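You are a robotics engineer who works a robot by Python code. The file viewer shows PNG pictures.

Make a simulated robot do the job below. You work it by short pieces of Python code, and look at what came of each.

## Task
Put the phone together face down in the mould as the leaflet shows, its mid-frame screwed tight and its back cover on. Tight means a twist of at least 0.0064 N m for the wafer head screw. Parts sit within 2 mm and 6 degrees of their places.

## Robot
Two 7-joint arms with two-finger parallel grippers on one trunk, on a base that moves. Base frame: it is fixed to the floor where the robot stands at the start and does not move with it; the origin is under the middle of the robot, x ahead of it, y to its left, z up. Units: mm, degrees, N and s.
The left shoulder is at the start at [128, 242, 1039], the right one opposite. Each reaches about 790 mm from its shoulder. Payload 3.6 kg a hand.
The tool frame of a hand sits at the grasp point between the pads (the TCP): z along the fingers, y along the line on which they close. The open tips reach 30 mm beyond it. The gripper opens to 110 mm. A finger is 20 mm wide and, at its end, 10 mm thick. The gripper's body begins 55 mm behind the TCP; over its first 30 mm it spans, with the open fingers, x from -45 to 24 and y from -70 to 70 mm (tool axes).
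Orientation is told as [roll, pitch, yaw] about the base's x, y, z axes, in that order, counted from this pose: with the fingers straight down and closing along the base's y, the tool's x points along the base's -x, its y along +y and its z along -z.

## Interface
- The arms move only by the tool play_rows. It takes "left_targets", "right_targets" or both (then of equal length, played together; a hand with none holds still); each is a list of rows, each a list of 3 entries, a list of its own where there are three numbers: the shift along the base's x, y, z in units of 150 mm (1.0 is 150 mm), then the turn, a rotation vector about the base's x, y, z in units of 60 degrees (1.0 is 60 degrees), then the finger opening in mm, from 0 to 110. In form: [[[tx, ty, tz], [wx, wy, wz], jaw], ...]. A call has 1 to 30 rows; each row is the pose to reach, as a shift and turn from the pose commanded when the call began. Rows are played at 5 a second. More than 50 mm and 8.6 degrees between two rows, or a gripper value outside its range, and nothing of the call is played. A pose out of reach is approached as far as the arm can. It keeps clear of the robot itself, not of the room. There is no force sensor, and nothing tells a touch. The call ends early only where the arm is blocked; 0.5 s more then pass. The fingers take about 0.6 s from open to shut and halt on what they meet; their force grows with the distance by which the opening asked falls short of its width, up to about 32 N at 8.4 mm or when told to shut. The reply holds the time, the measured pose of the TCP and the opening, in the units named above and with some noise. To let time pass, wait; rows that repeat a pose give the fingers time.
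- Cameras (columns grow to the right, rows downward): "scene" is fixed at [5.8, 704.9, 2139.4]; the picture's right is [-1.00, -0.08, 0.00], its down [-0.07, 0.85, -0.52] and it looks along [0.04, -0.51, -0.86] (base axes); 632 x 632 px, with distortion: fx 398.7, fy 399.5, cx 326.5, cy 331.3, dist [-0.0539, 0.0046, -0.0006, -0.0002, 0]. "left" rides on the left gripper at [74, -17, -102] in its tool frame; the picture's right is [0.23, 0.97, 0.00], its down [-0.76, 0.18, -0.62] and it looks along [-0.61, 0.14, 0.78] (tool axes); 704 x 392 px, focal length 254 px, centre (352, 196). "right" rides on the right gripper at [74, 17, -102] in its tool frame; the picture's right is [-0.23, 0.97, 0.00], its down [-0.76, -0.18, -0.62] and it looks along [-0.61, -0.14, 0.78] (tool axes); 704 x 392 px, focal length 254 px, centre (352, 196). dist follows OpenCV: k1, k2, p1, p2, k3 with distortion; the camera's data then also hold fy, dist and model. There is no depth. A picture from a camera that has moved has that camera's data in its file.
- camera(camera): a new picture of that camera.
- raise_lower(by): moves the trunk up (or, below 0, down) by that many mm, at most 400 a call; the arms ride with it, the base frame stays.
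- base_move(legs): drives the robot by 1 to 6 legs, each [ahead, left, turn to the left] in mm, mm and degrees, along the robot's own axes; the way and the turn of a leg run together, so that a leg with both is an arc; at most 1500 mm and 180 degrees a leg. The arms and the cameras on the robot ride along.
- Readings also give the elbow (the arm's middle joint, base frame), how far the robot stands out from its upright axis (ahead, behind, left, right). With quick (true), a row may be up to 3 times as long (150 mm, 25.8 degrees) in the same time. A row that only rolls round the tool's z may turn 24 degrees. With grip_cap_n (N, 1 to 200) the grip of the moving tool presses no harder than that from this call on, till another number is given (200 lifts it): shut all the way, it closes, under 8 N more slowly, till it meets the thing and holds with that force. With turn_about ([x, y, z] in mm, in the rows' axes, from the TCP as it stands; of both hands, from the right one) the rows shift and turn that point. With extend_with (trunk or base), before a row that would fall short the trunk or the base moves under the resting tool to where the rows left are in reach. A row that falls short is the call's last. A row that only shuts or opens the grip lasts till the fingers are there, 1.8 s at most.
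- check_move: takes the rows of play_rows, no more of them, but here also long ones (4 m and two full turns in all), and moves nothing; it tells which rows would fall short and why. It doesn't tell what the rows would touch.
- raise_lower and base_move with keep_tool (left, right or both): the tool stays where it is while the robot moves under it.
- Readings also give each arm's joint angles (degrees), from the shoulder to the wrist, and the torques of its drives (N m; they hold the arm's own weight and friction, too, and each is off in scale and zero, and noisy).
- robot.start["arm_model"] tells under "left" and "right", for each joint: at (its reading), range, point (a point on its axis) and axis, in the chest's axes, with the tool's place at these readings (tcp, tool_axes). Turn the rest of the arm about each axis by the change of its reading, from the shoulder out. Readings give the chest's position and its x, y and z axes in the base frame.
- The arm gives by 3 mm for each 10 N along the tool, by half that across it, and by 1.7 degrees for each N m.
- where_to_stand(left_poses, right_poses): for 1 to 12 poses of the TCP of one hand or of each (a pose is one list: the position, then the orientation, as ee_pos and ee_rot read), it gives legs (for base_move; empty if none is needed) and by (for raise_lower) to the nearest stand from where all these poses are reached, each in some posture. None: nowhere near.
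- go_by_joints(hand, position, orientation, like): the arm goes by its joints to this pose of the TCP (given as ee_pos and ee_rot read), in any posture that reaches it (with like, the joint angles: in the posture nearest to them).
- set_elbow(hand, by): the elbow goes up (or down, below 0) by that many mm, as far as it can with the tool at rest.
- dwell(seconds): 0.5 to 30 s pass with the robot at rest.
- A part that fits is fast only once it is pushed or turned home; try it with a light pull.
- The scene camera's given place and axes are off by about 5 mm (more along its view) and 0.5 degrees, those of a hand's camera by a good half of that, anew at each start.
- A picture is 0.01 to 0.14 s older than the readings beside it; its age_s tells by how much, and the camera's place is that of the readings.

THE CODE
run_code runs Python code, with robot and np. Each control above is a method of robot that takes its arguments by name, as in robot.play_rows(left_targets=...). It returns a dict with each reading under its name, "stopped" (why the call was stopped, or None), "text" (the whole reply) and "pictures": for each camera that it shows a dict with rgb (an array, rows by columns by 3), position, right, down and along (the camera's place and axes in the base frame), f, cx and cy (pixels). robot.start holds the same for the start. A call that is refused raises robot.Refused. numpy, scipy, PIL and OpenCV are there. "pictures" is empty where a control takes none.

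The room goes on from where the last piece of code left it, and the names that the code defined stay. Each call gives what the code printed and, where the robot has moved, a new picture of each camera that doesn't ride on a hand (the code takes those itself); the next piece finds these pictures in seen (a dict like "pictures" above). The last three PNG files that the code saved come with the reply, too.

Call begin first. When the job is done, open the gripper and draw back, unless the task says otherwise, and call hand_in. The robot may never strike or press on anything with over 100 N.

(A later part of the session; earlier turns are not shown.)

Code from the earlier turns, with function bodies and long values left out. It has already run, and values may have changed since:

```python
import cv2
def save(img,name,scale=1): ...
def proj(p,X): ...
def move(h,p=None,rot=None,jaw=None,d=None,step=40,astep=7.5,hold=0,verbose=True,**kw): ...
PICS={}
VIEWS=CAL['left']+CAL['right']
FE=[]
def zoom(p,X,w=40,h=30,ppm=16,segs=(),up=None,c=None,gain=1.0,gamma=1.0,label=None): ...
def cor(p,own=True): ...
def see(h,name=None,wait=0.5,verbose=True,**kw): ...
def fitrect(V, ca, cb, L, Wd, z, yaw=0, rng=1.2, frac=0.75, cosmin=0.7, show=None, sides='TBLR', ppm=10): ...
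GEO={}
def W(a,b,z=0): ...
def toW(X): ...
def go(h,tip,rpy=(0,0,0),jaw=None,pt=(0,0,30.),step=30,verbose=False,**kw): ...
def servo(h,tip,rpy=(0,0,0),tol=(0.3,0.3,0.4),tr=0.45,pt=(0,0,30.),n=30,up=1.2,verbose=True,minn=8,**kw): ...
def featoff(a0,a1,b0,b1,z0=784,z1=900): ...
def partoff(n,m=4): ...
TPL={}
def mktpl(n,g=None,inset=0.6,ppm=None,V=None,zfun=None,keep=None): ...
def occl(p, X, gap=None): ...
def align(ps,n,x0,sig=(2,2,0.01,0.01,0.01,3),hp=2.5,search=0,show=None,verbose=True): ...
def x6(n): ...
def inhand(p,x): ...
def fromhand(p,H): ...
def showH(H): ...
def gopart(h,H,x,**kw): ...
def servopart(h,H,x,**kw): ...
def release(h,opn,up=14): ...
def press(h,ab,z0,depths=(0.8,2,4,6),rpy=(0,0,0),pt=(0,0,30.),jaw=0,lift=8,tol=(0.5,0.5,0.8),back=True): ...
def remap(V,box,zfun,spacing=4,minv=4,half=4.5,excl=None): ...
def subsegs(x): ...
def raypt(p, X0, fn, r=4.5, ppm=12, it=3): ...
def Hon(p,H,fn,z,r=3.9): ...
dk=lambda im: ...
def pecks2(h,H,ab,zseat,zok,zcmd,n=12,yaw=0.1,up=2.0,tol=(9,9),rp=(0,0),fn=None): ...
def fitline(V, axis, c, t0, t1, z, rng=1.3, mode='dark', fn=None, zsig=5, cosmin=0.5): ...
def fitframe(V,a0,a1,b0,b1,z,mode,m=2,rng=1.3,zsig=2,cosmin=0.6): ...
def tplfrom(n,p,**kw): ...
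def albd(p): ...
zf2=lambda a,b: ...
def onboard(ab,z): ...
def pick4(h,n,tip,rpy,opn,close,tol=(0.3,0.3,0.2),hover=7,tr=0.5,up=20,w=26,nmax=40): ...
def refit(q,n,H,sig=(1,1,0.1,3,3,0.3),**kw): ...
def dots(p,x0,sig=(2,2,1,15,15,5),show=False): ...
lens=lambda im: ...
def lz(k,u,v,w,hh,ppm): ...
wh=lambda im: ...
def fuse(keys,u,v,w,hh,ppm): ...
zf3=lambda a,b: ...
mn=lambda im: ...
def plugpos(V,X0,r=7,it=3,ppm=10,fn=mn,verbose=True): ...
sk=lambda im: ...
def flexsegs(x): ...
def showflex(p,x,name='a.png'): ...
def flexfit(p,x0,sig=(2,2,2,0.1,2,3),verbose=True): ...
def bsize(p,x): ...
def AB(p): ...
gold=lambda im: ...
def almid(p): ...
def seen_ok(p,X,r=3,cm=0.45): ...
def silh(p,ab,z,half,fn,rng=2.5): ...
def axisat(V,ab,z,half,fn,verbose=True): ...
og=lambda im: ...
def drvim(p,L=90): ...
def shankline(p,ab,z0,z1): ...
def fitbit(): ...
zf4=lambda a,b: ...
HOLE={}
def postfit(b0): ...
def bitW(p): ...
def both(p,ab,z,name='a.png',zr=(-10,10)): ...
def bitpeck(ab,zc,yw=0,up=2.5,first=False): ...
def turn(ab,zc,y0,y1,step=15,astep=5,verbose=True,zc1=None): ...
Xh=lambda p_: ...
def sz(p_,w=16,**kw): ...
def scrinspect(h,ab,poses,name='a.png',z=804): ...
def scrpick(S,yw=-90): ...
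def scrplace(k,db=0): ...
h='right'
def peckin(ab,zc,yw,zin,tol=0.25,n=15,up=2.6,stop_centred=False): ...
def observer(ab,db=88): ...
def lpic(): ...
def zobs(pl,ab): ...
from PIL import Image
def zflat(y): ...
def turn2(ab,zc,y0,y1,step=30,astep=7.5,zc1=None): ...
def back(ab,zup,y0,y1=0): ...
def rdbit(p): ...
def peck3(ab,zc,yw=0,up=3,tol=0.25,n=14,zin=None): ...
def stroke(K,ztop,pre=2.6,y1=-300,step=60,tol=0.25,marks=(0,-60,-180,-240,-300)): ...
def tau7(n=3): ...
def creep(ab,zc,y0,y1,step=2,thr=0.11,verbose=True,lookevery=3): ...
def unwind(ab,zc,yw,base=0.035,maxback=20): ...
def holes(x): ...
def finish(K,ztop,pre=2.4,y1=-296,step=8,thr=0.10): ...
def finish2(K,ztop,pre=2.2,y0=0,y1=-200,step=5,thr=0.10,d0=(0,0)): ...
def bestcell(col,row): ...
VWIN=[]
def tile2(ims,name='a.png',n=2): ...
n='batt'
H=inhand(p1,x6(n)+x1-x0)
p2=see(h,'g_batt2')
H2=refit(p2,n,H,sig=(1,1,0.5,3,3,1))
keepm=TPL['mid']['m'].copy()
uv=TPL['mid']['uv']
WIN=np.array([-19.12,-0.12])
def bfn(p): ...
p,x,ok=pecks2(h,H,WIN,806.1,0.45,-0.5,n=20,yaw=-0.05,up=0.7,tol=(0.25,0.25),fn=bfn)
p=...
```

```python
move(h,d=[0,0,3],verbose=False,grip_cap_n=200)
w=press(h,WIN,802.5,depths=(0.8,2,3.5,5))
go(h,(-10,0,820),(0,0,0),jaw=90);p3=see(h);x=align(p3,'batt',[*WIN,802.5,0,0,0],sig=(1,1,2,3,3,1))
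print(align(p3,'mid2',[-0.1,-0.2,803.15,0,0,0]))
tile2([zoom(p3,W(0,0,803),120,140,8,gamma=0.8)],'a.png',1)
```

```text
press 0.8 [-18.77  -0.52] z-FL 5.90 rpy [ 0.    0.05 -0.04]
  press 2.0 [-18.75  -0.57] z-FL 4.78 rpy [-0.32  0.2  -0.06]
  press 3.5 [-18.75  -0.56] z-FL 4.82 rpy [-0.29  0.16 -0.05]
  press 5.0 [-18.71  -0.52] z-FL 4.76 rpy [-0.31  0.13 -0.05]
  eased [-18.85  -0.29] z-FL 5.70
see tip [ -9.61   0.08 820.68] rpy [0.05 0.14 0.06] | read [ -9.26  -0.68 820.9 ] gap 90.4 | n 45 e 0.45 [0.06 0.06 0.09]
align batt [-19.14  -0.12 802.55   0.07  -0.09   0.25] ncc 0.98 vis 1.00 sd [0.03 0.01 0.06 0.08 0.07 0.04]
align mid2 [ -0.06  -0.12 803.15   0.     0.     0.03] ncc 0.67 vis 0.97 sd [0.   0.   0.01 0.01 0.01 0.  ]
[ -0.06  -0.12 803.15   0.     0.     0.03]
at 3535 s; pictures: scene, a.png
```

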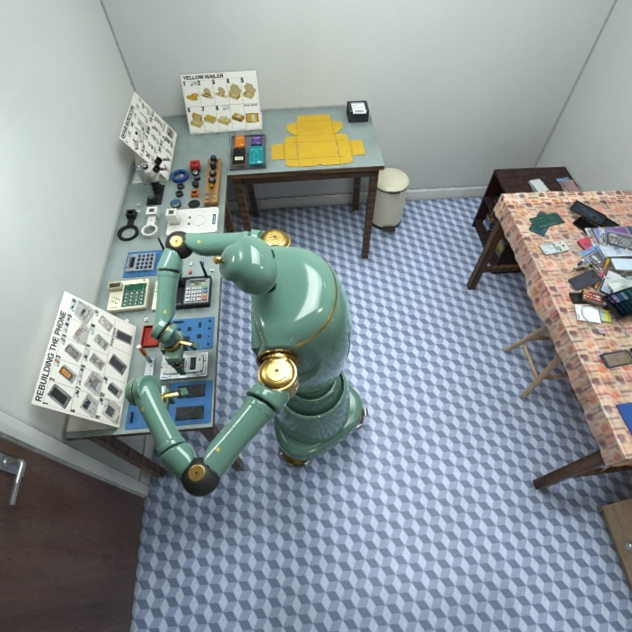

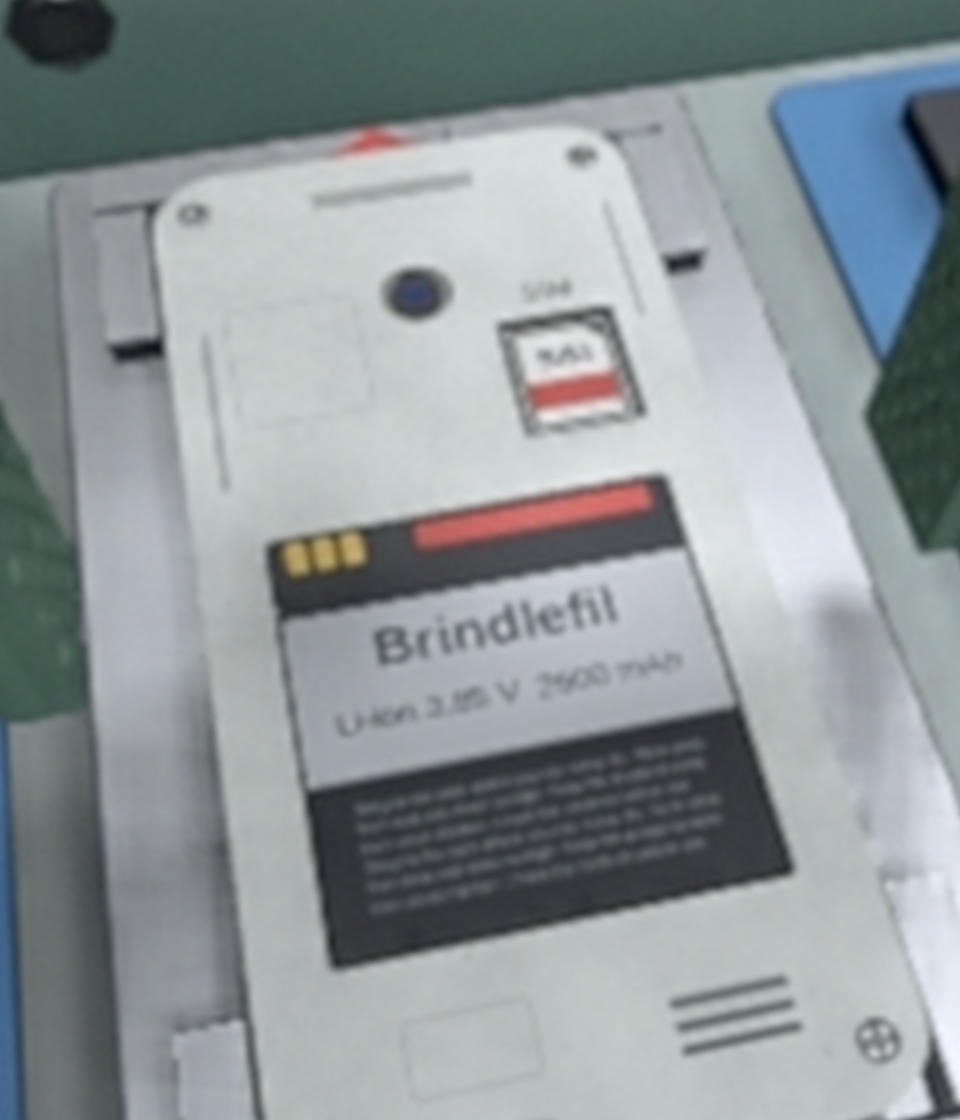

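```python
Xs,UV,e=p3['locpts'];ww=toW(Xs)
print(np.c_[ww,e][np.argsort(-e)].round(2)[:45])
print('on phone',[toW(f['X']).round(1) for f in FE if not f.get('off') and abs(toW(f['X'])[0])<76 and abs(toW(f['X'])[1])<38])
```

```text
[[ -47.21  -92.16  788.9     1.81]
 [ -52.22 -134.81  788.95    1.37]
 [ -80.75 -123.85  784.24    1.23]
 [ -97.04  -71.63  780.21    1.08]
 [ -41.76 -194.42  786.97    1.  ]
 [ -45.75  -25.44  802.6     1.  ]
 [ -84.45 -194.94  784.66    0.98]
 [ -68.56  -37.22  797.99    0.96]
 [  29.09  -20.39  801.91    0.91]
 [ -72.    -37.04  798.      0.89]
 [ -71.22  -38.18  798.17    0.87]
 [ -85.89 -200.62  788.69    0.82]
 [ -81.28 -201.84  787.36    0.79]
 [ -42.18  -91.06  785.      0.77]
 [ -97.88  -71.54  780.69    0.76]
 [ -80.85 -195.3   783.93    0.72]
 [ -84.7  -159.12  785.73    0.62]
 [ -97.86  -72.5   780.31    0.59]
 [  42.   -162.5   784.31    0.55]
 [  34.65  -24.18  802.34    0.5 ]
 [  41.91 -170.48  788.63    0.48]
 [ -48.58 -193.27  788.16    0.47]
 [ -37.12 -122.23  784.34    0.45]
 [  26.29  -23.71  802.36    0.45]
 [  55.5   168.79  784.09    0.45]
 [ -66.07  -28.23  802.91    0.4 ]
 [   2.44 -173.78  788.34    0.39]
 [ -79.47 -160.87  784.75    0.38]
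 [ -86.27 -163.91  788.37    0.3 ]
 [  49.45  -45.7   794.91    0.3 ]
 [  17.79  -25.41  803.03    0.29]
 [ -66.21   27.66  802.87    0.26]
 [  48.88   43.91  795.45    0.25]
 [  24.02 -200.59  784.35    0.23]
 [ -64.25   28.25  802.86    0.22]
 [  18.92 -129.77  789.36    0.21]
 [ -79.09 -159.33  783.54    0.21]
 [  63.45   10.88  803.08    0.21]
 [ -57.96  -21.33  802.93    0.2 ]
 [ -41.55 -172.91  784.2     0.19]
 [ -79.   -159.79  783.72    0.19]
 [  41.22  -19.96  803.11    0.14]
 [  63.92 -205.26  788.19    0.11]
 [  63.62  -10.75  803.18    0.1 ]
 [ -81.96 -123.24  784.18    0.05]]
on phone [array([-68.6, -37.2, 798. ]), array([-50.2,  36.5, 797.1]), array([-72., -37., 798.]), array([ -6.8, -12.7, 796.9]), array([ -6.9,  -6.4, 796.9]), array([-28.5,  -5.2, 796.8]), array([-19.4, -20.9, 796.9]), array([-21.6,  -4.9, 797. ]), array([-13.8, -19.8, 796.8]), array([ -1.4, -22.8, 797.2]), array([-46.8, -20.7, 797.4]), array([-35.4, -22.9, 797.1]), array([ -6.9, -16.6, 796.8]), array([-16.1,  -5. , 797. ]), array([-74.1, -11.5, 798.4]), array([ 72.4, -36.5, 797.8]), array([ 34.6, -24.2, 802.3]), array([ 26.3, -23.7, 802.4]), array([ 29.1, -20.4, 801.9]), array([ 30.9, -15.3, 801.7]), array([ 41.2, -20. , 803.1]), array([ 63.6, -10.7, 803.2]), array([ 63.4,  10.9, 803.1]), array([ 41.8, -15.4, 803.1]), array([ 17.8, -25.4, 803. ]), array([-45.7, -25.4, 802.6]), array([-66.1, -28.2, 802.9]), array([-58. , -21.3, 802.9]), array([-31.3, -16.7, 796.8]), array([-31.1,  -9. , 796.8]), array([-28.9, -21.8, 796.7]), array([-29.3, -12.7, 796.8]), array([-42.7, -22.9, 802.2]), array([ -6.4, -21.2, 796.9]), array([-64.3,  28.3, 802.9]), array([-56.9, -10.3, 803. ]), array([-36. ,  -3.7, 797.3]), array([-42.3,   9.1, 797.1]), array([-66.2,  27.7, 802.9]), array([ -1.5,  -3.6, 797.2]),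 array([ 30.8, -10.5, 801.7]), array([ 69.1, -34.6, 798.8]), array([-62.3, -20.8, 802.9])]
at 3535 s; pictures: none, as the robot has not moved
```

```python
print(featoff(-47,9,-27,27,790,802.3))
go('right',(-10,-100,860),(0,0,0),step=25);go('right',(-20,-240,900),(0,0,0),jaw=60,step=30)
h='left'
go(h,(-10,120,880),(0,0,0),jaw=100,step=30)
VL=[]
for tip,r_ in(((50,30,830),(0,0,0)),((60,0,815),(0,0,0)),((0,0,815),(0,0,0)),((-40,0,815),(0,0,0)),((-20,20,820),(0,0,-90)),((20,-10,820),(0,0,-90)),((-40,-20,820),(0,0,-90)),((0,70,835),(0,-25,-90)),((0,112,830),(0,-48,-90))):
    go(h,tip,r_,step=20);VL.append(see(h,cosmin=0.3))
ims=[]
for k in HOLE:
    X=W(*HOLE[k],803);sc=[]
    for i,q in enumerate(VL):
        c=cor(q);uv=proj(c,X)
        if 10<uv[0]<694 and 10<uv[1]<380 and c['mask'][int(uv[1]),int(uv[0])] and not occl(q,X[None])[0]: sc.append((np.linalg.norm(c['position']-X),i))
    sc.sort();ims+=[zoom(VL[i],X,14,14,26,gamma=1.2,label=k+' v%d'%i) for _,i in (sc[:3]+sc[-1:])]
tile2(ims,'a.png',4)
Image.fromarray(VL[-1]['rgb']).resize((1408,784),Image.LANCZOS).save('c.png')
```

```text
20
see tip [ 49.81  29.69 829.4 ] rpy [ 0.8  -0.25 -0.01] | read [ 49.96  29.45 829.8 ] gap 99.7 | n 36 e 0.31 [0.06 0.05 0.08]
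see tip [ 60.67   0.1  813.79] rpy [ 0.89 -0.35  0.02] | read [ 61.7    0.47 813.8 ] gap 99.7 | n 26 e 0.33 [0.05 0.06 0.09]
see tip [  0.24   1.61 813.35] rpy [ 0.86 -0.2  -0.02] | read [ -0.53   0.61 812.8 ] gap 99.7 | n 32 e 0.37 [0.07 0.06 0.07]
see tip [-39.41   0.75 813.44] rpy [ 0.77 -0.13 -0.06] | read [-39.35   0.36 814.4 ] gap 99.7 | n 29 e 0.45 [0.07 0.08 0.08]
see tip [-19.99  20.62 819.37] rpy [ -0.34   0.11 -90.12] | read [-20.11  20.95 819.4 ] gap 99.7 | n 30 e 0.27 [0.09 0.09 0.1 ]
see tip [ 19.81  -9.56 818.97] rpy [ -0.25   0.09 -90.07] | read [ 19.71  -9.58 819.8 ] gap 99.7 | n 36 e 0.25 [0.07 0.07 0.1 ]
see tip [-39.03 -20.19 820.13] rpy [ -0.2    0.09 -90.09] | read [-38.69 -20.91 820.  ] gap 99.7 | n 28 e 0.30 [0.07 0.08 0.09]
see tip [ -0.48  69.99 834.5 ] rpy [ -0.2  -24.7  -90.12] | read [ -0.28  70.22 835.42] gap 99.7 | n 37 e 0.20 [0.1  0.08 0.1 ]
see tip [  1.31 113.02 828.88] rpy [ -0.03 -47.68 -90.01] | read [  0.4  114.08 829.57] gap 99.7 | n 6 e 0.18 [0.61 0.53 0.41]
at 3557 s; pictures: scene, a.png, c.png
```

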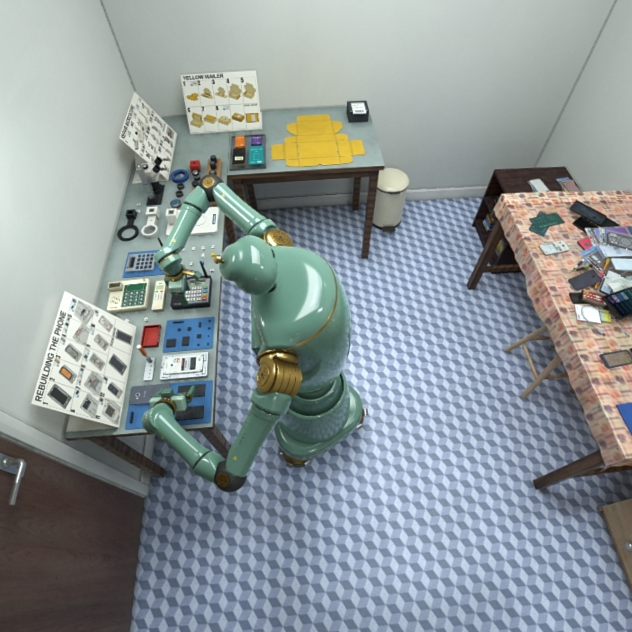

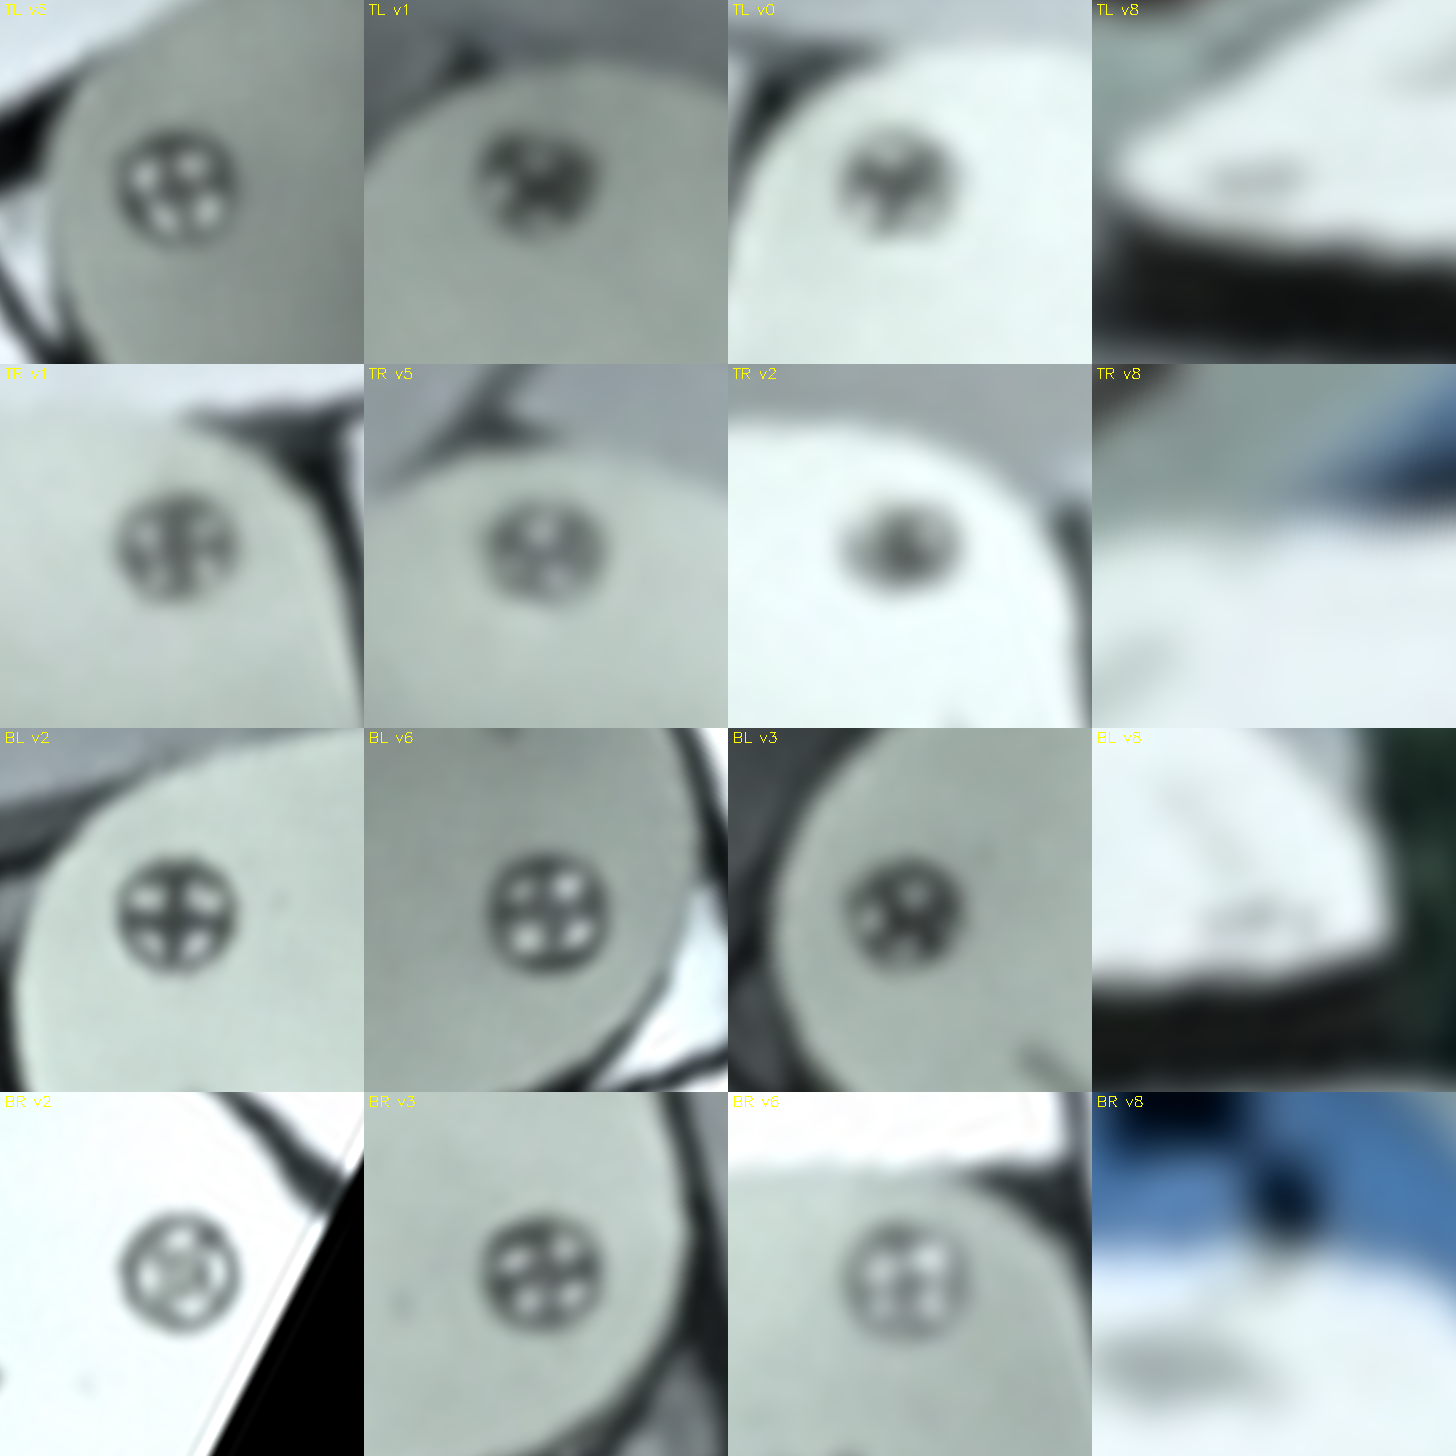

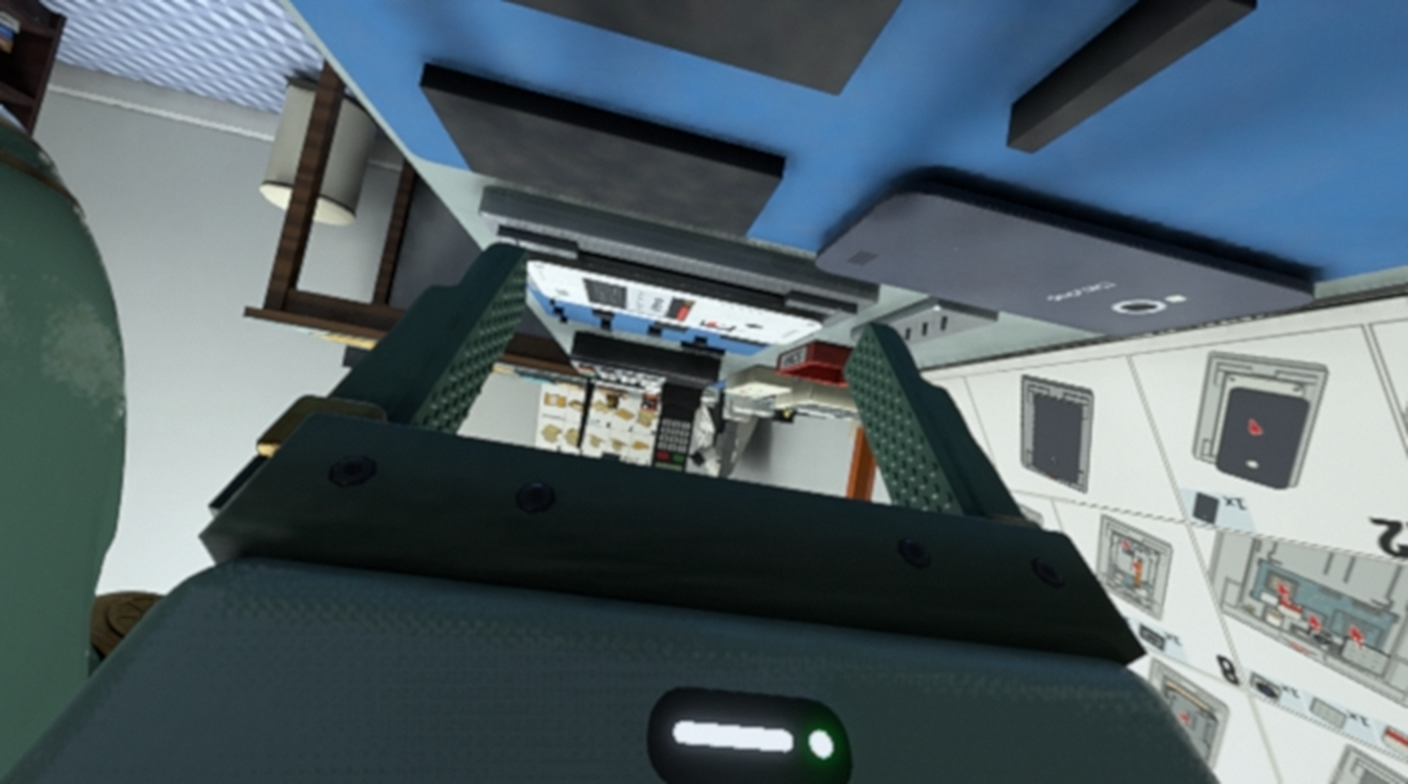

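```python
go(h,(0,150,870),(0,-30,-80),step=20);go(h,(60,110,850),(0,0,0),jaw=100,step=25)
n='cover';g=GEO[n];VC=[]
for tip,r_ in(((80,105,840),(0,0,0)),((140,105,830),(0,0,0)),((118.5,105,810),(0,0,0))):
    go(h,tip,r_,step=20);VC.append(see(h))
mktpl(n,inset=-1,ppm=3)
for q in VC: align(q,n,x6(n))
xc,im=fitrect(VIEWS,*g[:4],g[5],yaw=g[4],show=7,frac=0.7);print(xc)
xc2,im2=fitrect(VC,*g[:4],g[5],yaw=g[4],show=7,frac=0.7,cosmin=0.5);print(xc2)
tile2([im,im2],'a.png',2)
Image.fromarray(VC[-1]['rgb']).resize((1408,784),Image.LANCZOS).save('c.png')
```

```text
see tip [ 79.62 104.55 840.36] rpy [ 0.35 -0.19 -0.28] | read [ 79.11 104.68 839.9 ] gap 99.7 | n 41 e 0.26 [0.09 0.07 0.1 ]
see tip [139.84 104.05 829.79] rpy [ 0.33 -0.2  -0.3 ] | read [138.63 103.6  829.8 ] gap 99.7 | n 33 e 0.14 [0.08 0.05 0.13]
see tip [118.57 105.16 811.  ] rpy [ 0.33 -0.21 -0.28] | read [119.01 104.63 810.3 ] gap 99.7 | n 29 e 0.12 [0.06 0.06 0.07]
align cover [118.52 104.96 790.65   0.     0.    -0.03] ncc 0.91 vis 1.00 sd [0.   0.01 0.01 0.01 0.01 0.01]
align cover [118.48 104.9  790.65   0.     0.     0.04] ncc 0.94 vis 0.87 sd [0.   0.01 0.01 0.01 0.01 0.01]
align cover [118.46 104.94 790.65   0.     0.    -0.  ] ncc 0.92 vis 0.99 sd [0.   0.   0.01 0.01 0.01 0.01]
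[118.51 104.94 145.53  71.8   -0.03]
[118.45 104.94 145.88  71.77   0.05]
at 3566 s; pictures: scene, a.png, c.png
```

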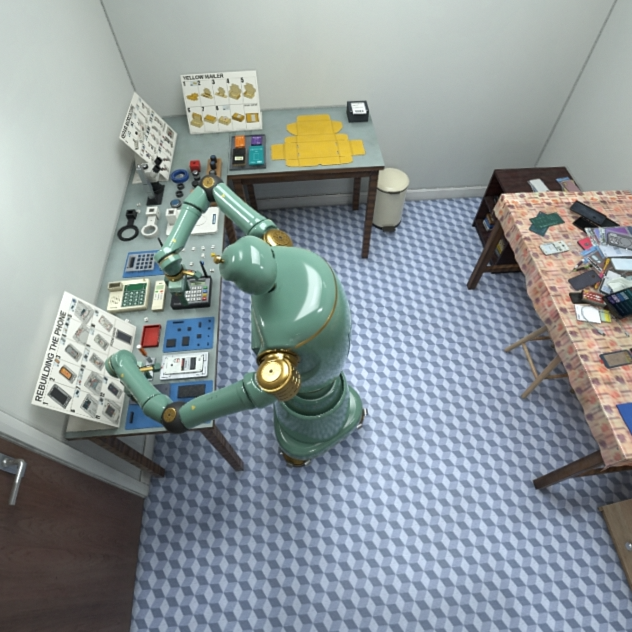

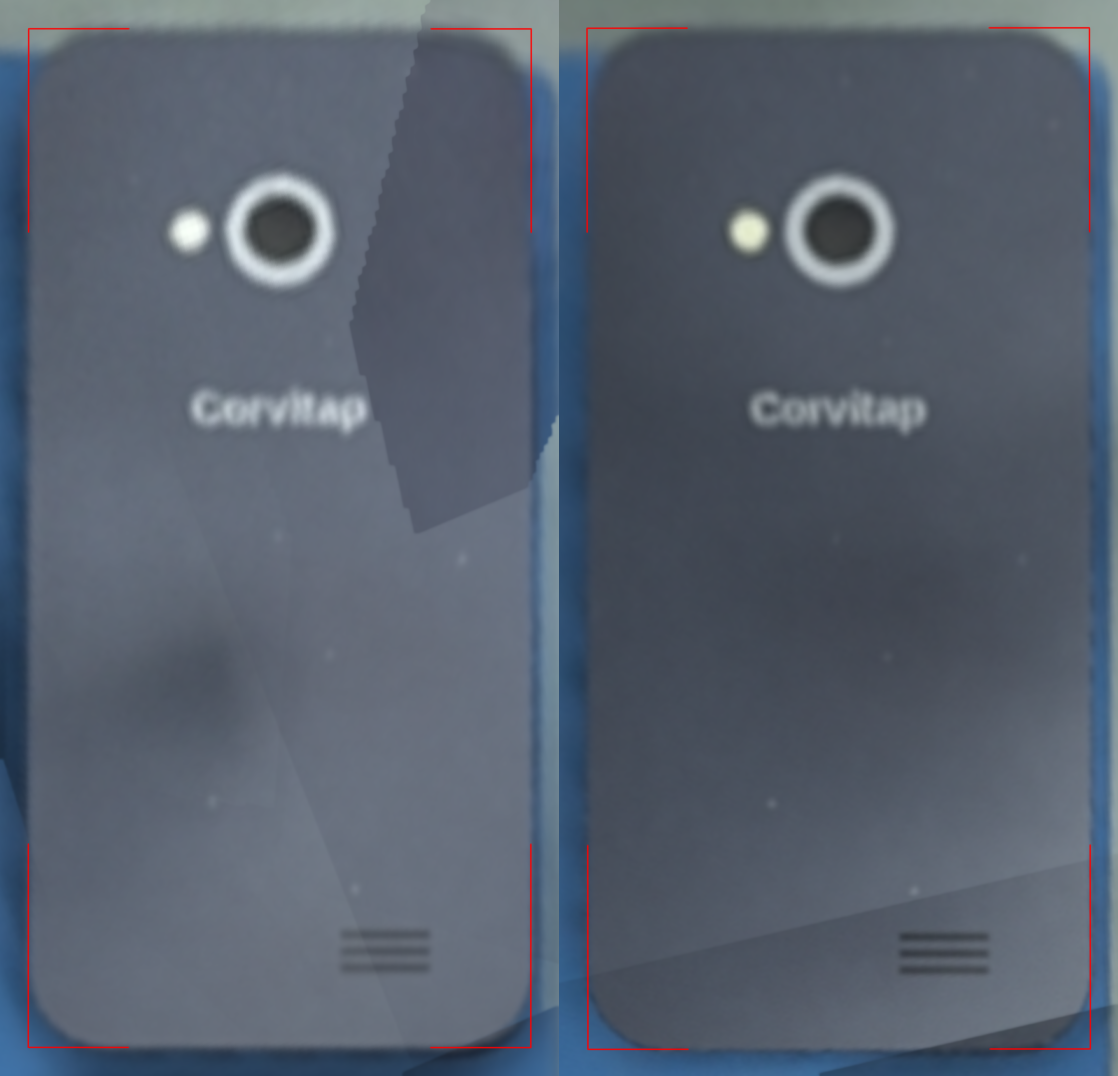

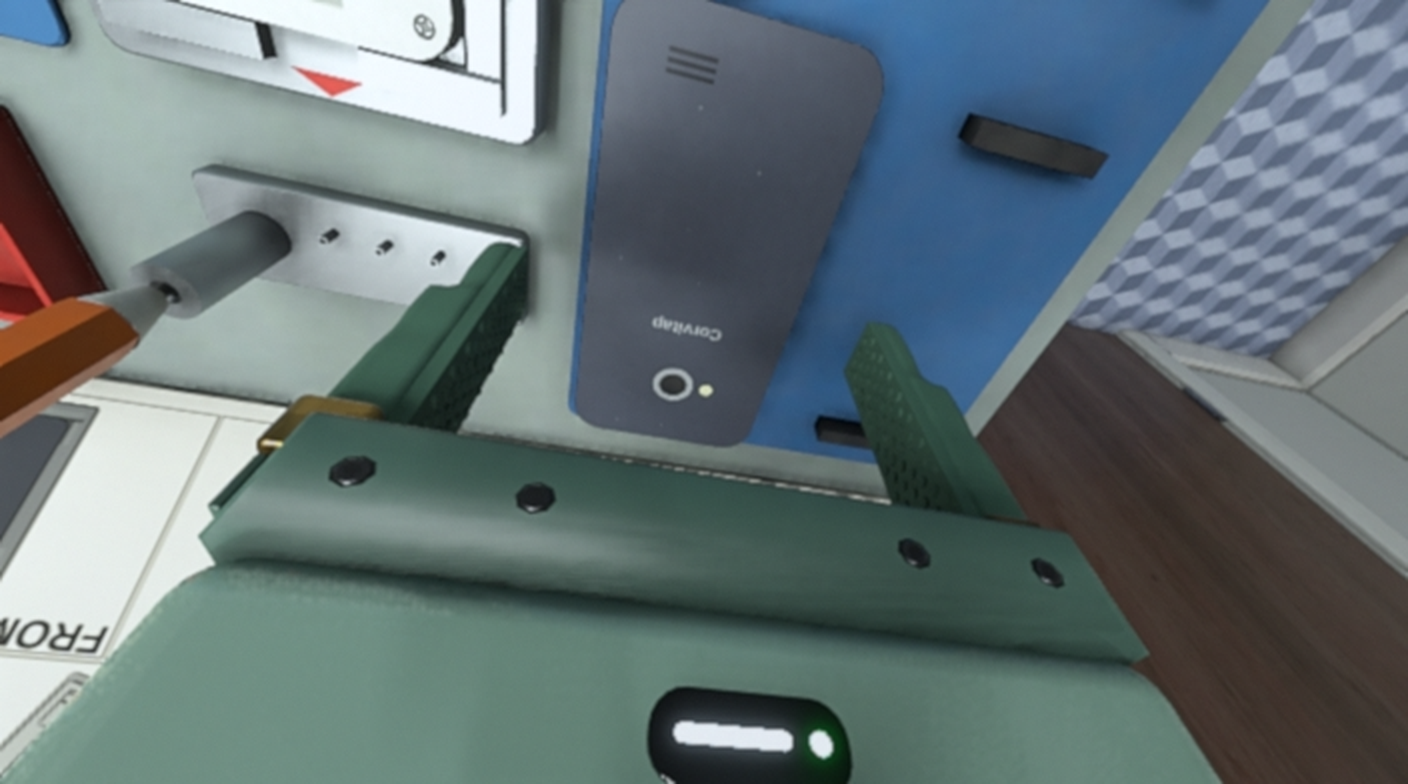

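```python
GEO[n]=g=np.array([118.5,104.94,145.6,71.8,0.0,790.65])
mktpl(n,inset=2,ppm=3)
go(h,(g[0],g[1],805),(0,0,0),jaw=79,step=10)
p=servo(h,np.array([g[0],g[1],796]),(0,0,0),tol=(0.6,0.6,0.8),tr=0.4)
p0=servo(h,np.array([g[0],g[1],787.75]),(0,0,0),tol=(0.4,0.35,0.25),tr=0.3,n=40);PICS['g_cover0']=p0
x0=align(p0,n,x6(n));x0b=align(p0,n,x0,sig=(1,1,0.5,2,2,1));partoff(n,3)
move(h,jaw=0,hold=4,verbose=False,grip_cap_n=7.5)
p1=see(h,'g_cover1');x1=align(p1,n,x0);x1b=align(p1,n,x0,sig=(1,1,0.5,2,2,1))
H=inhand(p1,x6(n)+x1-x0);showH(H)
tile2([zoom(q,W(g[0],g[1],g[5]),110,120,7,gamma=0.7) for q in(p0,p1)],'a.png',2)
```

```text
servo left tries 3 ok True at [119.08 105.18 796.21] err [0.58 0.24 0.21] rot [ 0.37 -0.06  0.21] gap 78.6 n 24 sd [0.06 0.05 0.08]
servo left tries 3 ok True at [118.61 104.75 787.99] err [ 0.11 -0.19  0.24] rot [-0.13 -0.08 -0.28] gap 78.6 n 20 sd [0.06 0.05 0.09]
align cover [118.41 104.92 790.65   0.     0.    -0.12] ncc 0.96 vis 0.93 sd [0.   0.01 0.01 0.01 0.01 0.01]
align cover [118.3  104.88 790.68   0.    -0.2   -0.09] ncc 0.96 vis 0.93 sd [0.01 0.01 0.02 0.04 0.02 0.01]
see tip [118.35 104.54 787.76] rpy [-0.14  0.11 -0.3 ] | read [118.08 104.9  788.6 ] gap 72.1 | n 13 e 0.19 [0.07 0.06 0.09]
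align cover [118.24 104.75 790.65   0.     0.    -0.21] ncc 0.96 vis 0.93 sd [0.   0.01 0.01 0.01 0.01 0.01]
align cover [118.06 104.68 790.77  -0.06  -0.17  -0.15] ncc 0.96 vis 0.93 sd [0.01 0.01 0.02 0.04 0.02 0.01]
in hand [ 0.04  0.22 -2.89] [ 0.14 -0.11  0.21]
at 3576 s; pictures: scene, a.png
```

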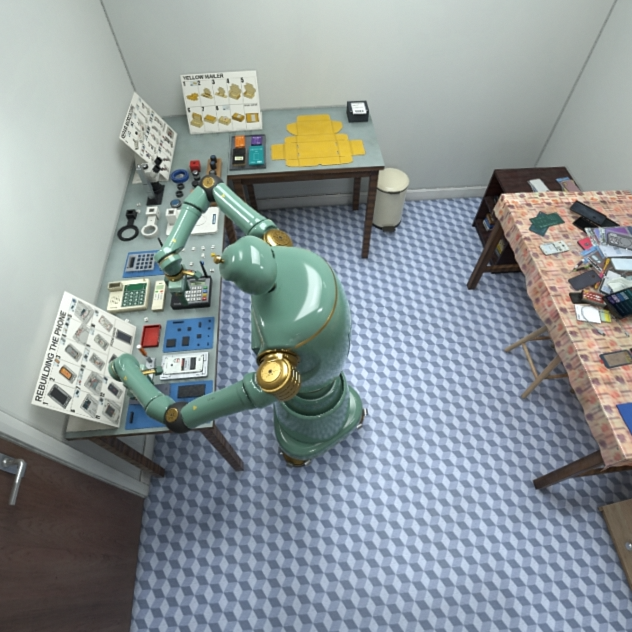

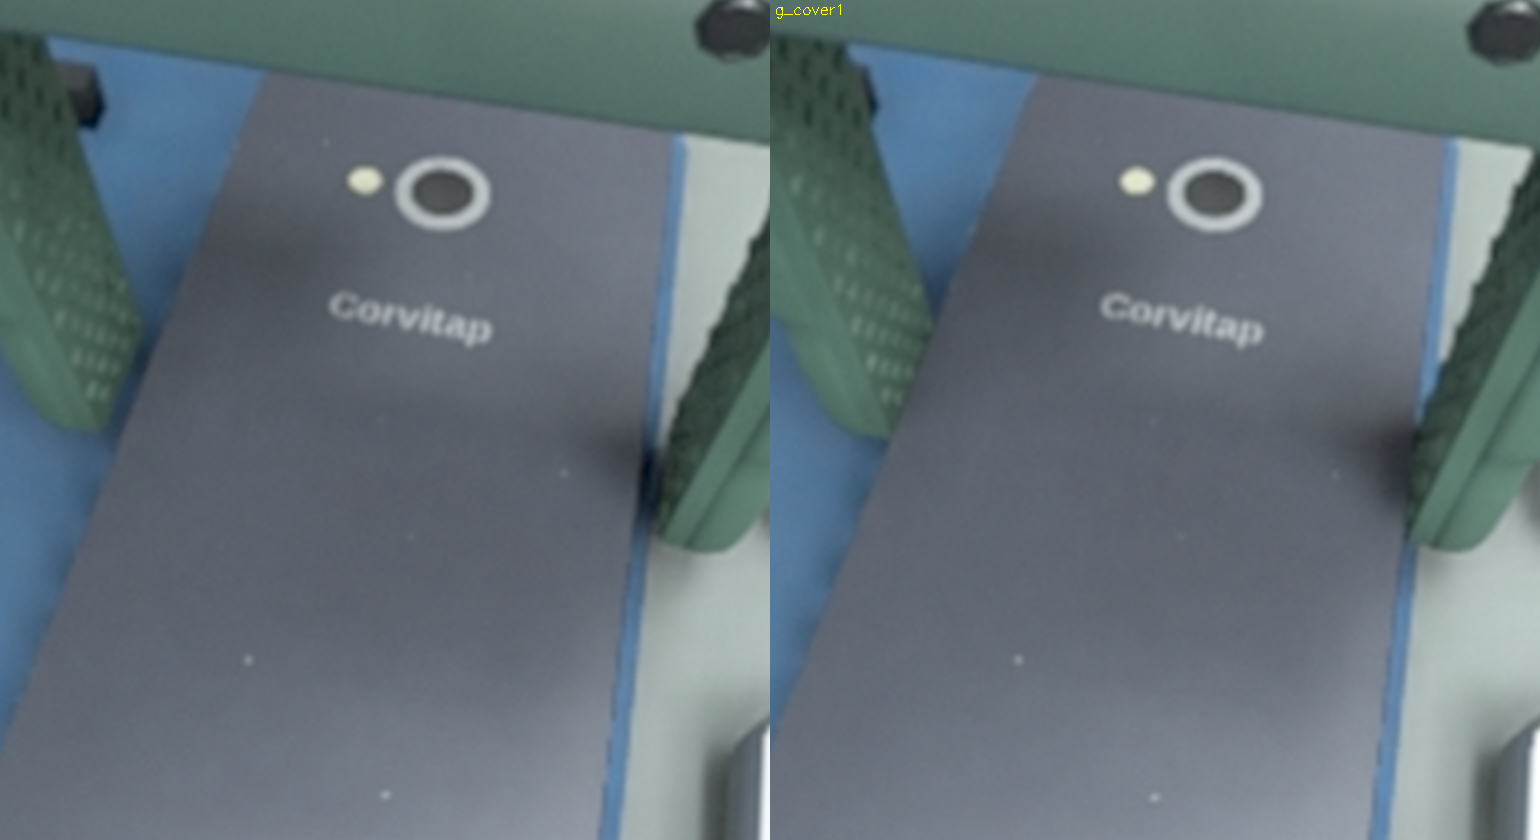

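```python
xm=align(VL[:7],'mid2',[-0.1,-0.2,803.15,0,0,0]);[align(q,'mid2',[-0.1,-0.2,803.15,0,0,0]) for q in VL[:7]]
move(h,d=[0,0,5],step=2,verbose=False);move(h,d=[0,0,32],step=8,verbose=False)
p2=see(h,'g_cover2');showH(refit(p2,n,H,sig=(1,1,0.5,3,3,1)))
gopart(h,H,[0,105,828,0,0,0],step=20)
gopart(h,H,[0,0,825,0,0,0],step=20)
pa=see(h);print(featoff(-76,76,-36.2,36.2,799,810))
PH=np.array([-0.07,-0.17])
p=servopart(h,H,[*PH,812,0,0,-0.05],tol=(0.6,0.6,0.8),tr=0.35);showH(refit(p,n,H,sig=(1,1,0.5,3,3,1)))
Xs,UV,e=p['locpts'];print(np.c_[toW(Xs),e].round(2))
im=cv2.resize(p['rgb'],None,fx=2,fy=2,interpolation=cv2.INTER_CUBIC)
for u,ee in zip(UV,e): cv2.circle(im,(int(u[0]*2),int(u[1]*2)),5,(0,255,0) if ee<0.4 else (255,0,0),1)
save(im,'c.png')
```

```text
align mid2 [  0.04   0.02 803.15   0.     0.    -0.04] ncc 0.58 vis 0.64 sd [0.   0.   0.01 0.01 0.01 0.  ]
align mid2 [  0.05  -0.75 803.15   0.     0.     0.87] ncc 0.52 vis 0.64 sd [0.01 0.01 0.01 0.01 0.01 0.01]
align mid2 [  0.    -0.55 803.15   0.     0.     0.7 ] ncc 0.67 vis 0.67 sd [0.01 0.01 0.01 0.01 0.01 0.01]
align mid2 [ -0.14   0.01 803.15   0.     0.     0.01] ncc 0.78 vis 0.98 sd [0.   0.   0.01 0.01 0.01 0.  ]
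align mid2 [ -0.3    0.02 803.15   0.     0.    -0.06] ncc 0.80 vis 0.50 sd [0.01 0.01 0.01 0.01 0.01 0.01]
align mid2 [  0.04  -0.04 803.15   0.     0.    -0.27] ncc 0.53 vis 0.74 sd [0.   0.01 0.01 0.01 0.01 0.01]
align mid2 [ -0.12  -0.05 803.15   0.     0.     0.06] ncc 0.37 vis 0.93 sd [0.   0.   0.01 0.01 0.01 0.01]
align mid2 [  0.35   0.13 803.15   0.     0.    -0.  ] ncc 0.58 vis 0.93 sd [0.   0.   0.01 0.01 0.01 0.  ]
see tip [118.54 105.15 823.93] rpy [-0.15  0.02 -0.25] | read [119.21 105.51 823.5 ] gap 72.1 | n 26 e 0.17 [0.09 0.07 0.11]
align cover [118.26 105.29 826.9   -0.24  -0.38  -0.11] ncc 0.92 vis 0.93 sd [0.01 0.01 0.02 0.03 0.02 0.01]
in hand [ 0.28  0.13 -2.97] [-0.09 -0.4   0.15]
see tip [  0.81  -1.28 822.45] rpy [-0.05  0.12 -0.21] | read [  0.67  -1.98 823.  ] gap 72.1 | n 16 e 0.34 [0.08 0.11 0.08]
17
servo left tries 1 ok True at [ -0.07   0.   812.37] err [-0.    0.17  0.37] rot [0.1  0.05 0.05] gap 72.1 n 17 sd [0.06 0.09 0.06]
align cover [ -0.04  -0.05 811.8   -0.11  -0.6   -0.03] ncc 0.95 vis 0.93 sd [0.01 0.01 0.02 0.04 0.02 0.01]
in hand [ 0.    0.17 -2.33] [-0.08 -0.74  0.19]
[[ -81.63   82.59  783.16    0.06]
 [ -81.42  166.4   782.99    0.14]
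 [  18.92 -129.77  789.36    0.2 ]
 [  91.61 -218.19  781.97    0.41]
 [  93.89 -215.67  781.74    0.47]
 [  42.   -162.5   784.31    1.55]
 [ 115.12 -192.71  795.03    0.98]
 [  24.02 -200.59  784.35    1.02]
 [  41.91 -170.48  788.63    0.38]
 [   2.44 -173.78  788.34    0.57]
 [ -37.12 -122.23  784.34    0.18]
 [ -42.18  -91.06  785.      0.63]
 [  55.5   168.79  784.09    0.13]
 [  63.92 -205.26  788.19    0.45]
 [ -81.16  126.84  789.05    0.09]
 [  93.35 -215.95  781.21    0.34]
 [  91.11 -219.22  781.65    0.14]]
at 3584 s; pictures: scene, c.png
```

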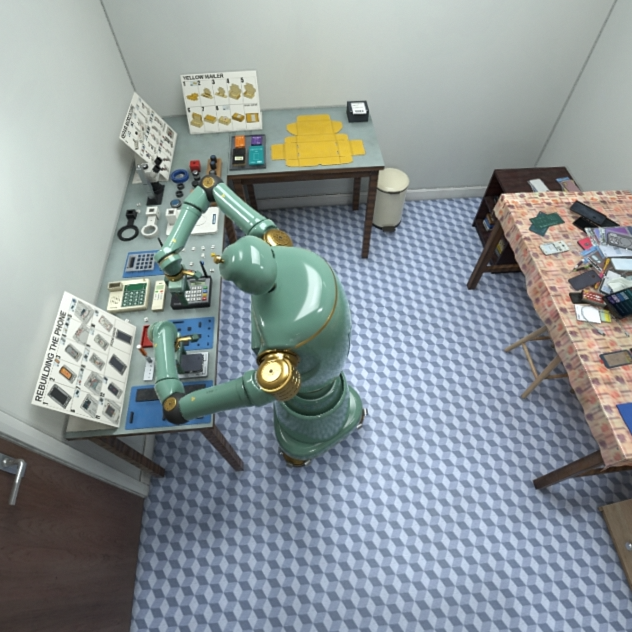

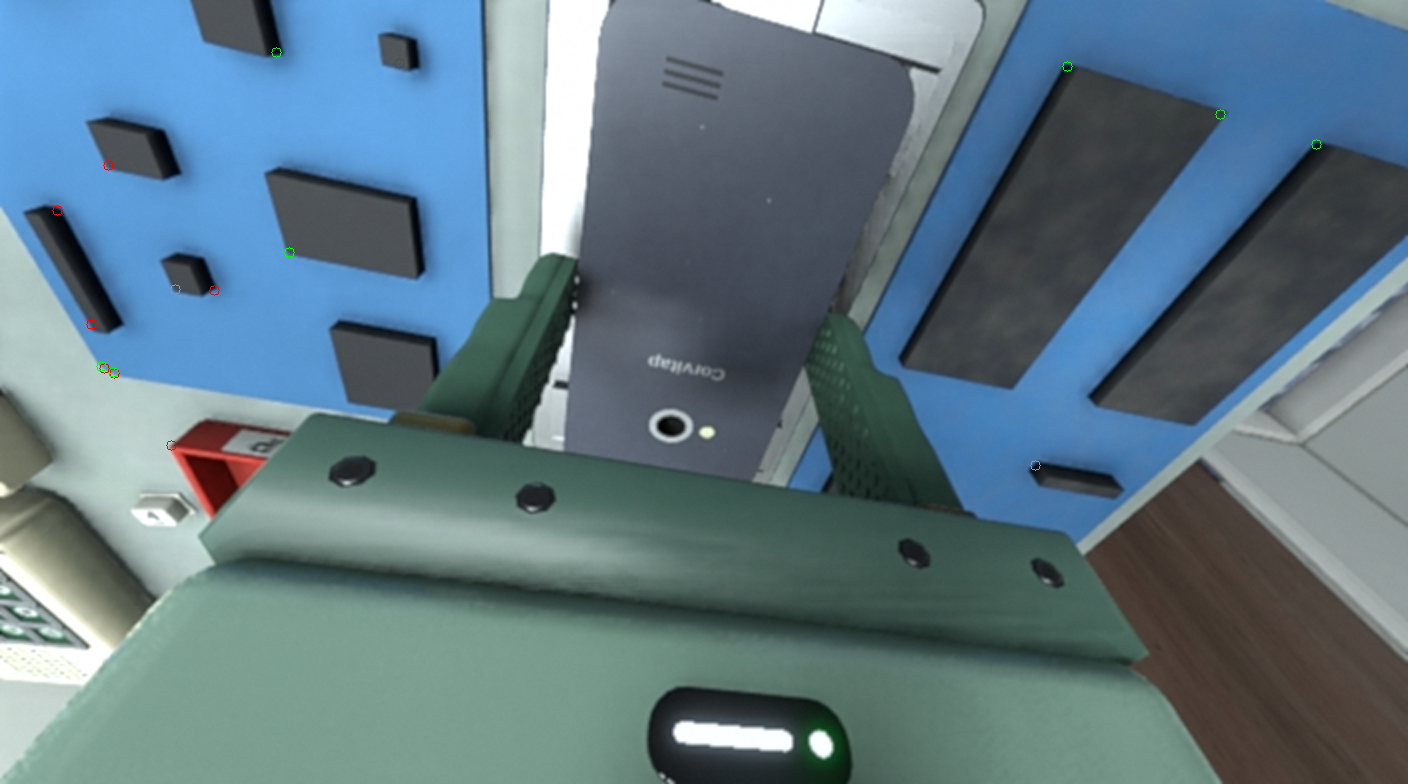

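```python
def pxshift(pa_,pb_,u,v,r=14):
    A=cv2.cvtColor(pa_['rgb'],cv2.COLOR_RGB2GRAY);B=cv2.cvtColor(pb_['rgb'],cv2.COLOR_RGB2GRAY)
    k=8;a=cv2.resize(A[v-r:v+r,u-r:u+r].astype(np.float32),None,fx=k,fy=k,interpolation=cv2.INTER_CUBIC);b=cv2.resize(B[v-r-3:v+r+3,u-r-3:u+r+3].astype(np.float32),None,fx=k,fy=k,interpolation=cv2.INTER_CUBIC)
    m=cv2.matchTemplate(b,a,cv2.TM_CCOEFF_NORMED);i=np.unravel_index(m.argmax(),m.shape);return (i[1]/k-3,i[0]/k-3,round(float(m.max()),2))
CPX=((346,39,17),(343,183,13),(354,216,5))
for q in(p0,p2,pa,p): print([pxshift(p1,q,*c) for c in CPX])
```

```text
[(np.float64(-0.125), np.float64(-0.125), 1.0), (np.float64(0.0), np.float64(-0.375), 0.99), (np.float64(0.0), np.float64(-0.375), 1.0)]
[(np.float64(0.0), np.float64(0.0), 1.0), (np.float64(0.0), np.float64(0.0), 1.0), (np.float64(0.0), np.float64(0.0), 1.0)]
[(np.float64(0.0), np.float64(0.0), 0.98), (np.float64(0.0), np.float64(0.0), 0.95), (np.float64(0.0), np.float64(0.0), 1.0)]
[(np.float64(0.0), np.float64(0.0), 0.99), (np.float64(0.0), np.float64(0.0), 0.94), (np.float64(0.0), np.float64(0.0), 1.0)]
at 3584 s; pictures: none, as the robot has not moved
```

```python
PHF=[f for f in FE if f.get('off') and abs(toW(f['X'])[0])<76 and abs(toW(f['X'])[1])<36.2 and 802.4<toW(f['X'])[2]<804 and not(-47<toW(f['X'])[0]<9 and abs(toW(f['X'])[1])<27)]
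print(len(PHF))
for f in PHF: f['off']=False
VR=VL[:8]+[pa,p]
n0=len(FE)
remap(VR,(-110,130,-230,240),lambda a,b:796 if(abs(a)<90 and abs(b)<52) else 786,spacing=3,minv=4,excl=lambda a,b:(abs(a)<76 and abs(b)<38) or (40<a and 62<b<148))
for f in PHF: f['off']=True
print(np.array([toW(f['X']) for f in FE[n0:]]).round(1))
for q in VL[:7]: align(q,'mid2',[-0.1,-0.2,803.15,0,0,0])
q=see(h);print(fromhand(q,H),fromhand(p,H))
Xs,UV,e=q['locpts']
im=cv2.resize(q['rgb'],None,fx=2,fy=2,interpolation=cv2.INTER_CUBIC)
for u,ee in zip(UV,e): cv2.circle(im,(int(u[0]*2),int(u[1]*2)),5,(0,255,0) if ee<0.4 else (255,0,0),1)
save(im,'c.png')
```

```text
11
BA2 feats 128 new 35 obs 411 med 0.164 90% 0.7
BA2 feats 128 new 35 obs 415 med 0.162 90% 0.72
added 23 dropped 5
[[  41.4 -161.   784.9]
 [  14.5  164.9  785.2]
 [  32.2 -163.5  783. ]
 [  54.2  207.9  791.2]
 [  19.5 -130.4  789. ]
 [  14.9  210.4  789.8]
 [  14.7  127.2  789.3]
 [  58.2  206.8  793. ]
 [  42.5 -170.9  788.7]
 [  32.4 -166.6  783.5]
 [  53.9  169.   784. ]
 [   1.7 -158.3  784.9]
 [ -42.5  -86.6  785.5]
 [  -7.4 -176.5  785.9]
 [  -8.4 -160.2  782.8]
 [ -81.6  166.5  783.1]
 [   3.3 -174.1  788.5]
 [  -7.8 -163.1  783.3]
 [  35.  -167.2  784.7]
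 [ 219.2  -14.7  795.7]
 [ -42.   -92.8  787.9]
 [ -81.8  129.8  786.2]
 [  29.5 -167.1  783.6]]
align mid2 [  0.15  -0.71 803.15   0.     0.     0.93] ncc 0.52 vis 0.64 sd [0.01 0.01 0.01 0.01 0.01 0.01]
align mid2 [  0.03  -0.41 803.15   0.     0.     0.64] ncc 0.67 vis 0.67 sd [0.01 0.01 0.01 0.01 0.01 0.01]
align mid2 [ -0.04   0.08 803.15   0.     0.    -0.01] ncc 0.78 vis 0.98 sd [0.   0.   0.01 0.01 0.01 0.  ]
align mid2 [ -0.3    0.08 803.15   0.     0.    -0.06] ncc 0.80 vis 0.51 sd [0.01 0.01 0.01 0.01 0.01 0.01]
align mid2 [  0.21   0.09 803.15   0.     0.    -0.27] ncc 0.54 vis 0.74 sd [0.   0.01 0.01 0.01 0.01 0.01]
align mid2 [ -0.09   0.09 803.15   0.     0.     0.07] ncc 0.37 vis 0.93 sd [0.   0.   0.01 0.01 0.01 0.01]
align mid2 [  0.39   0.18 803.15   0.     0.     0.01] ncc 0.57 vis 0.93 sd [0.   0.   0.01 0.01 0.01 0.  ]
see tip [ -0.04  -0.18 809.51] rpy [-0.02  0.08 -0.2 ] | read [ -0.56  -0.34 809.9 ] gap 72.1 | n 36 e 0.09 [0.04 0.06 0.03]
[ -0.07   0.04 812.4    0.11  -0.03   0.01] [ -0.15   0.02 812.35   0.11  -0.04   0.  ]
at 3585 s; pictures: scene, c.png
```

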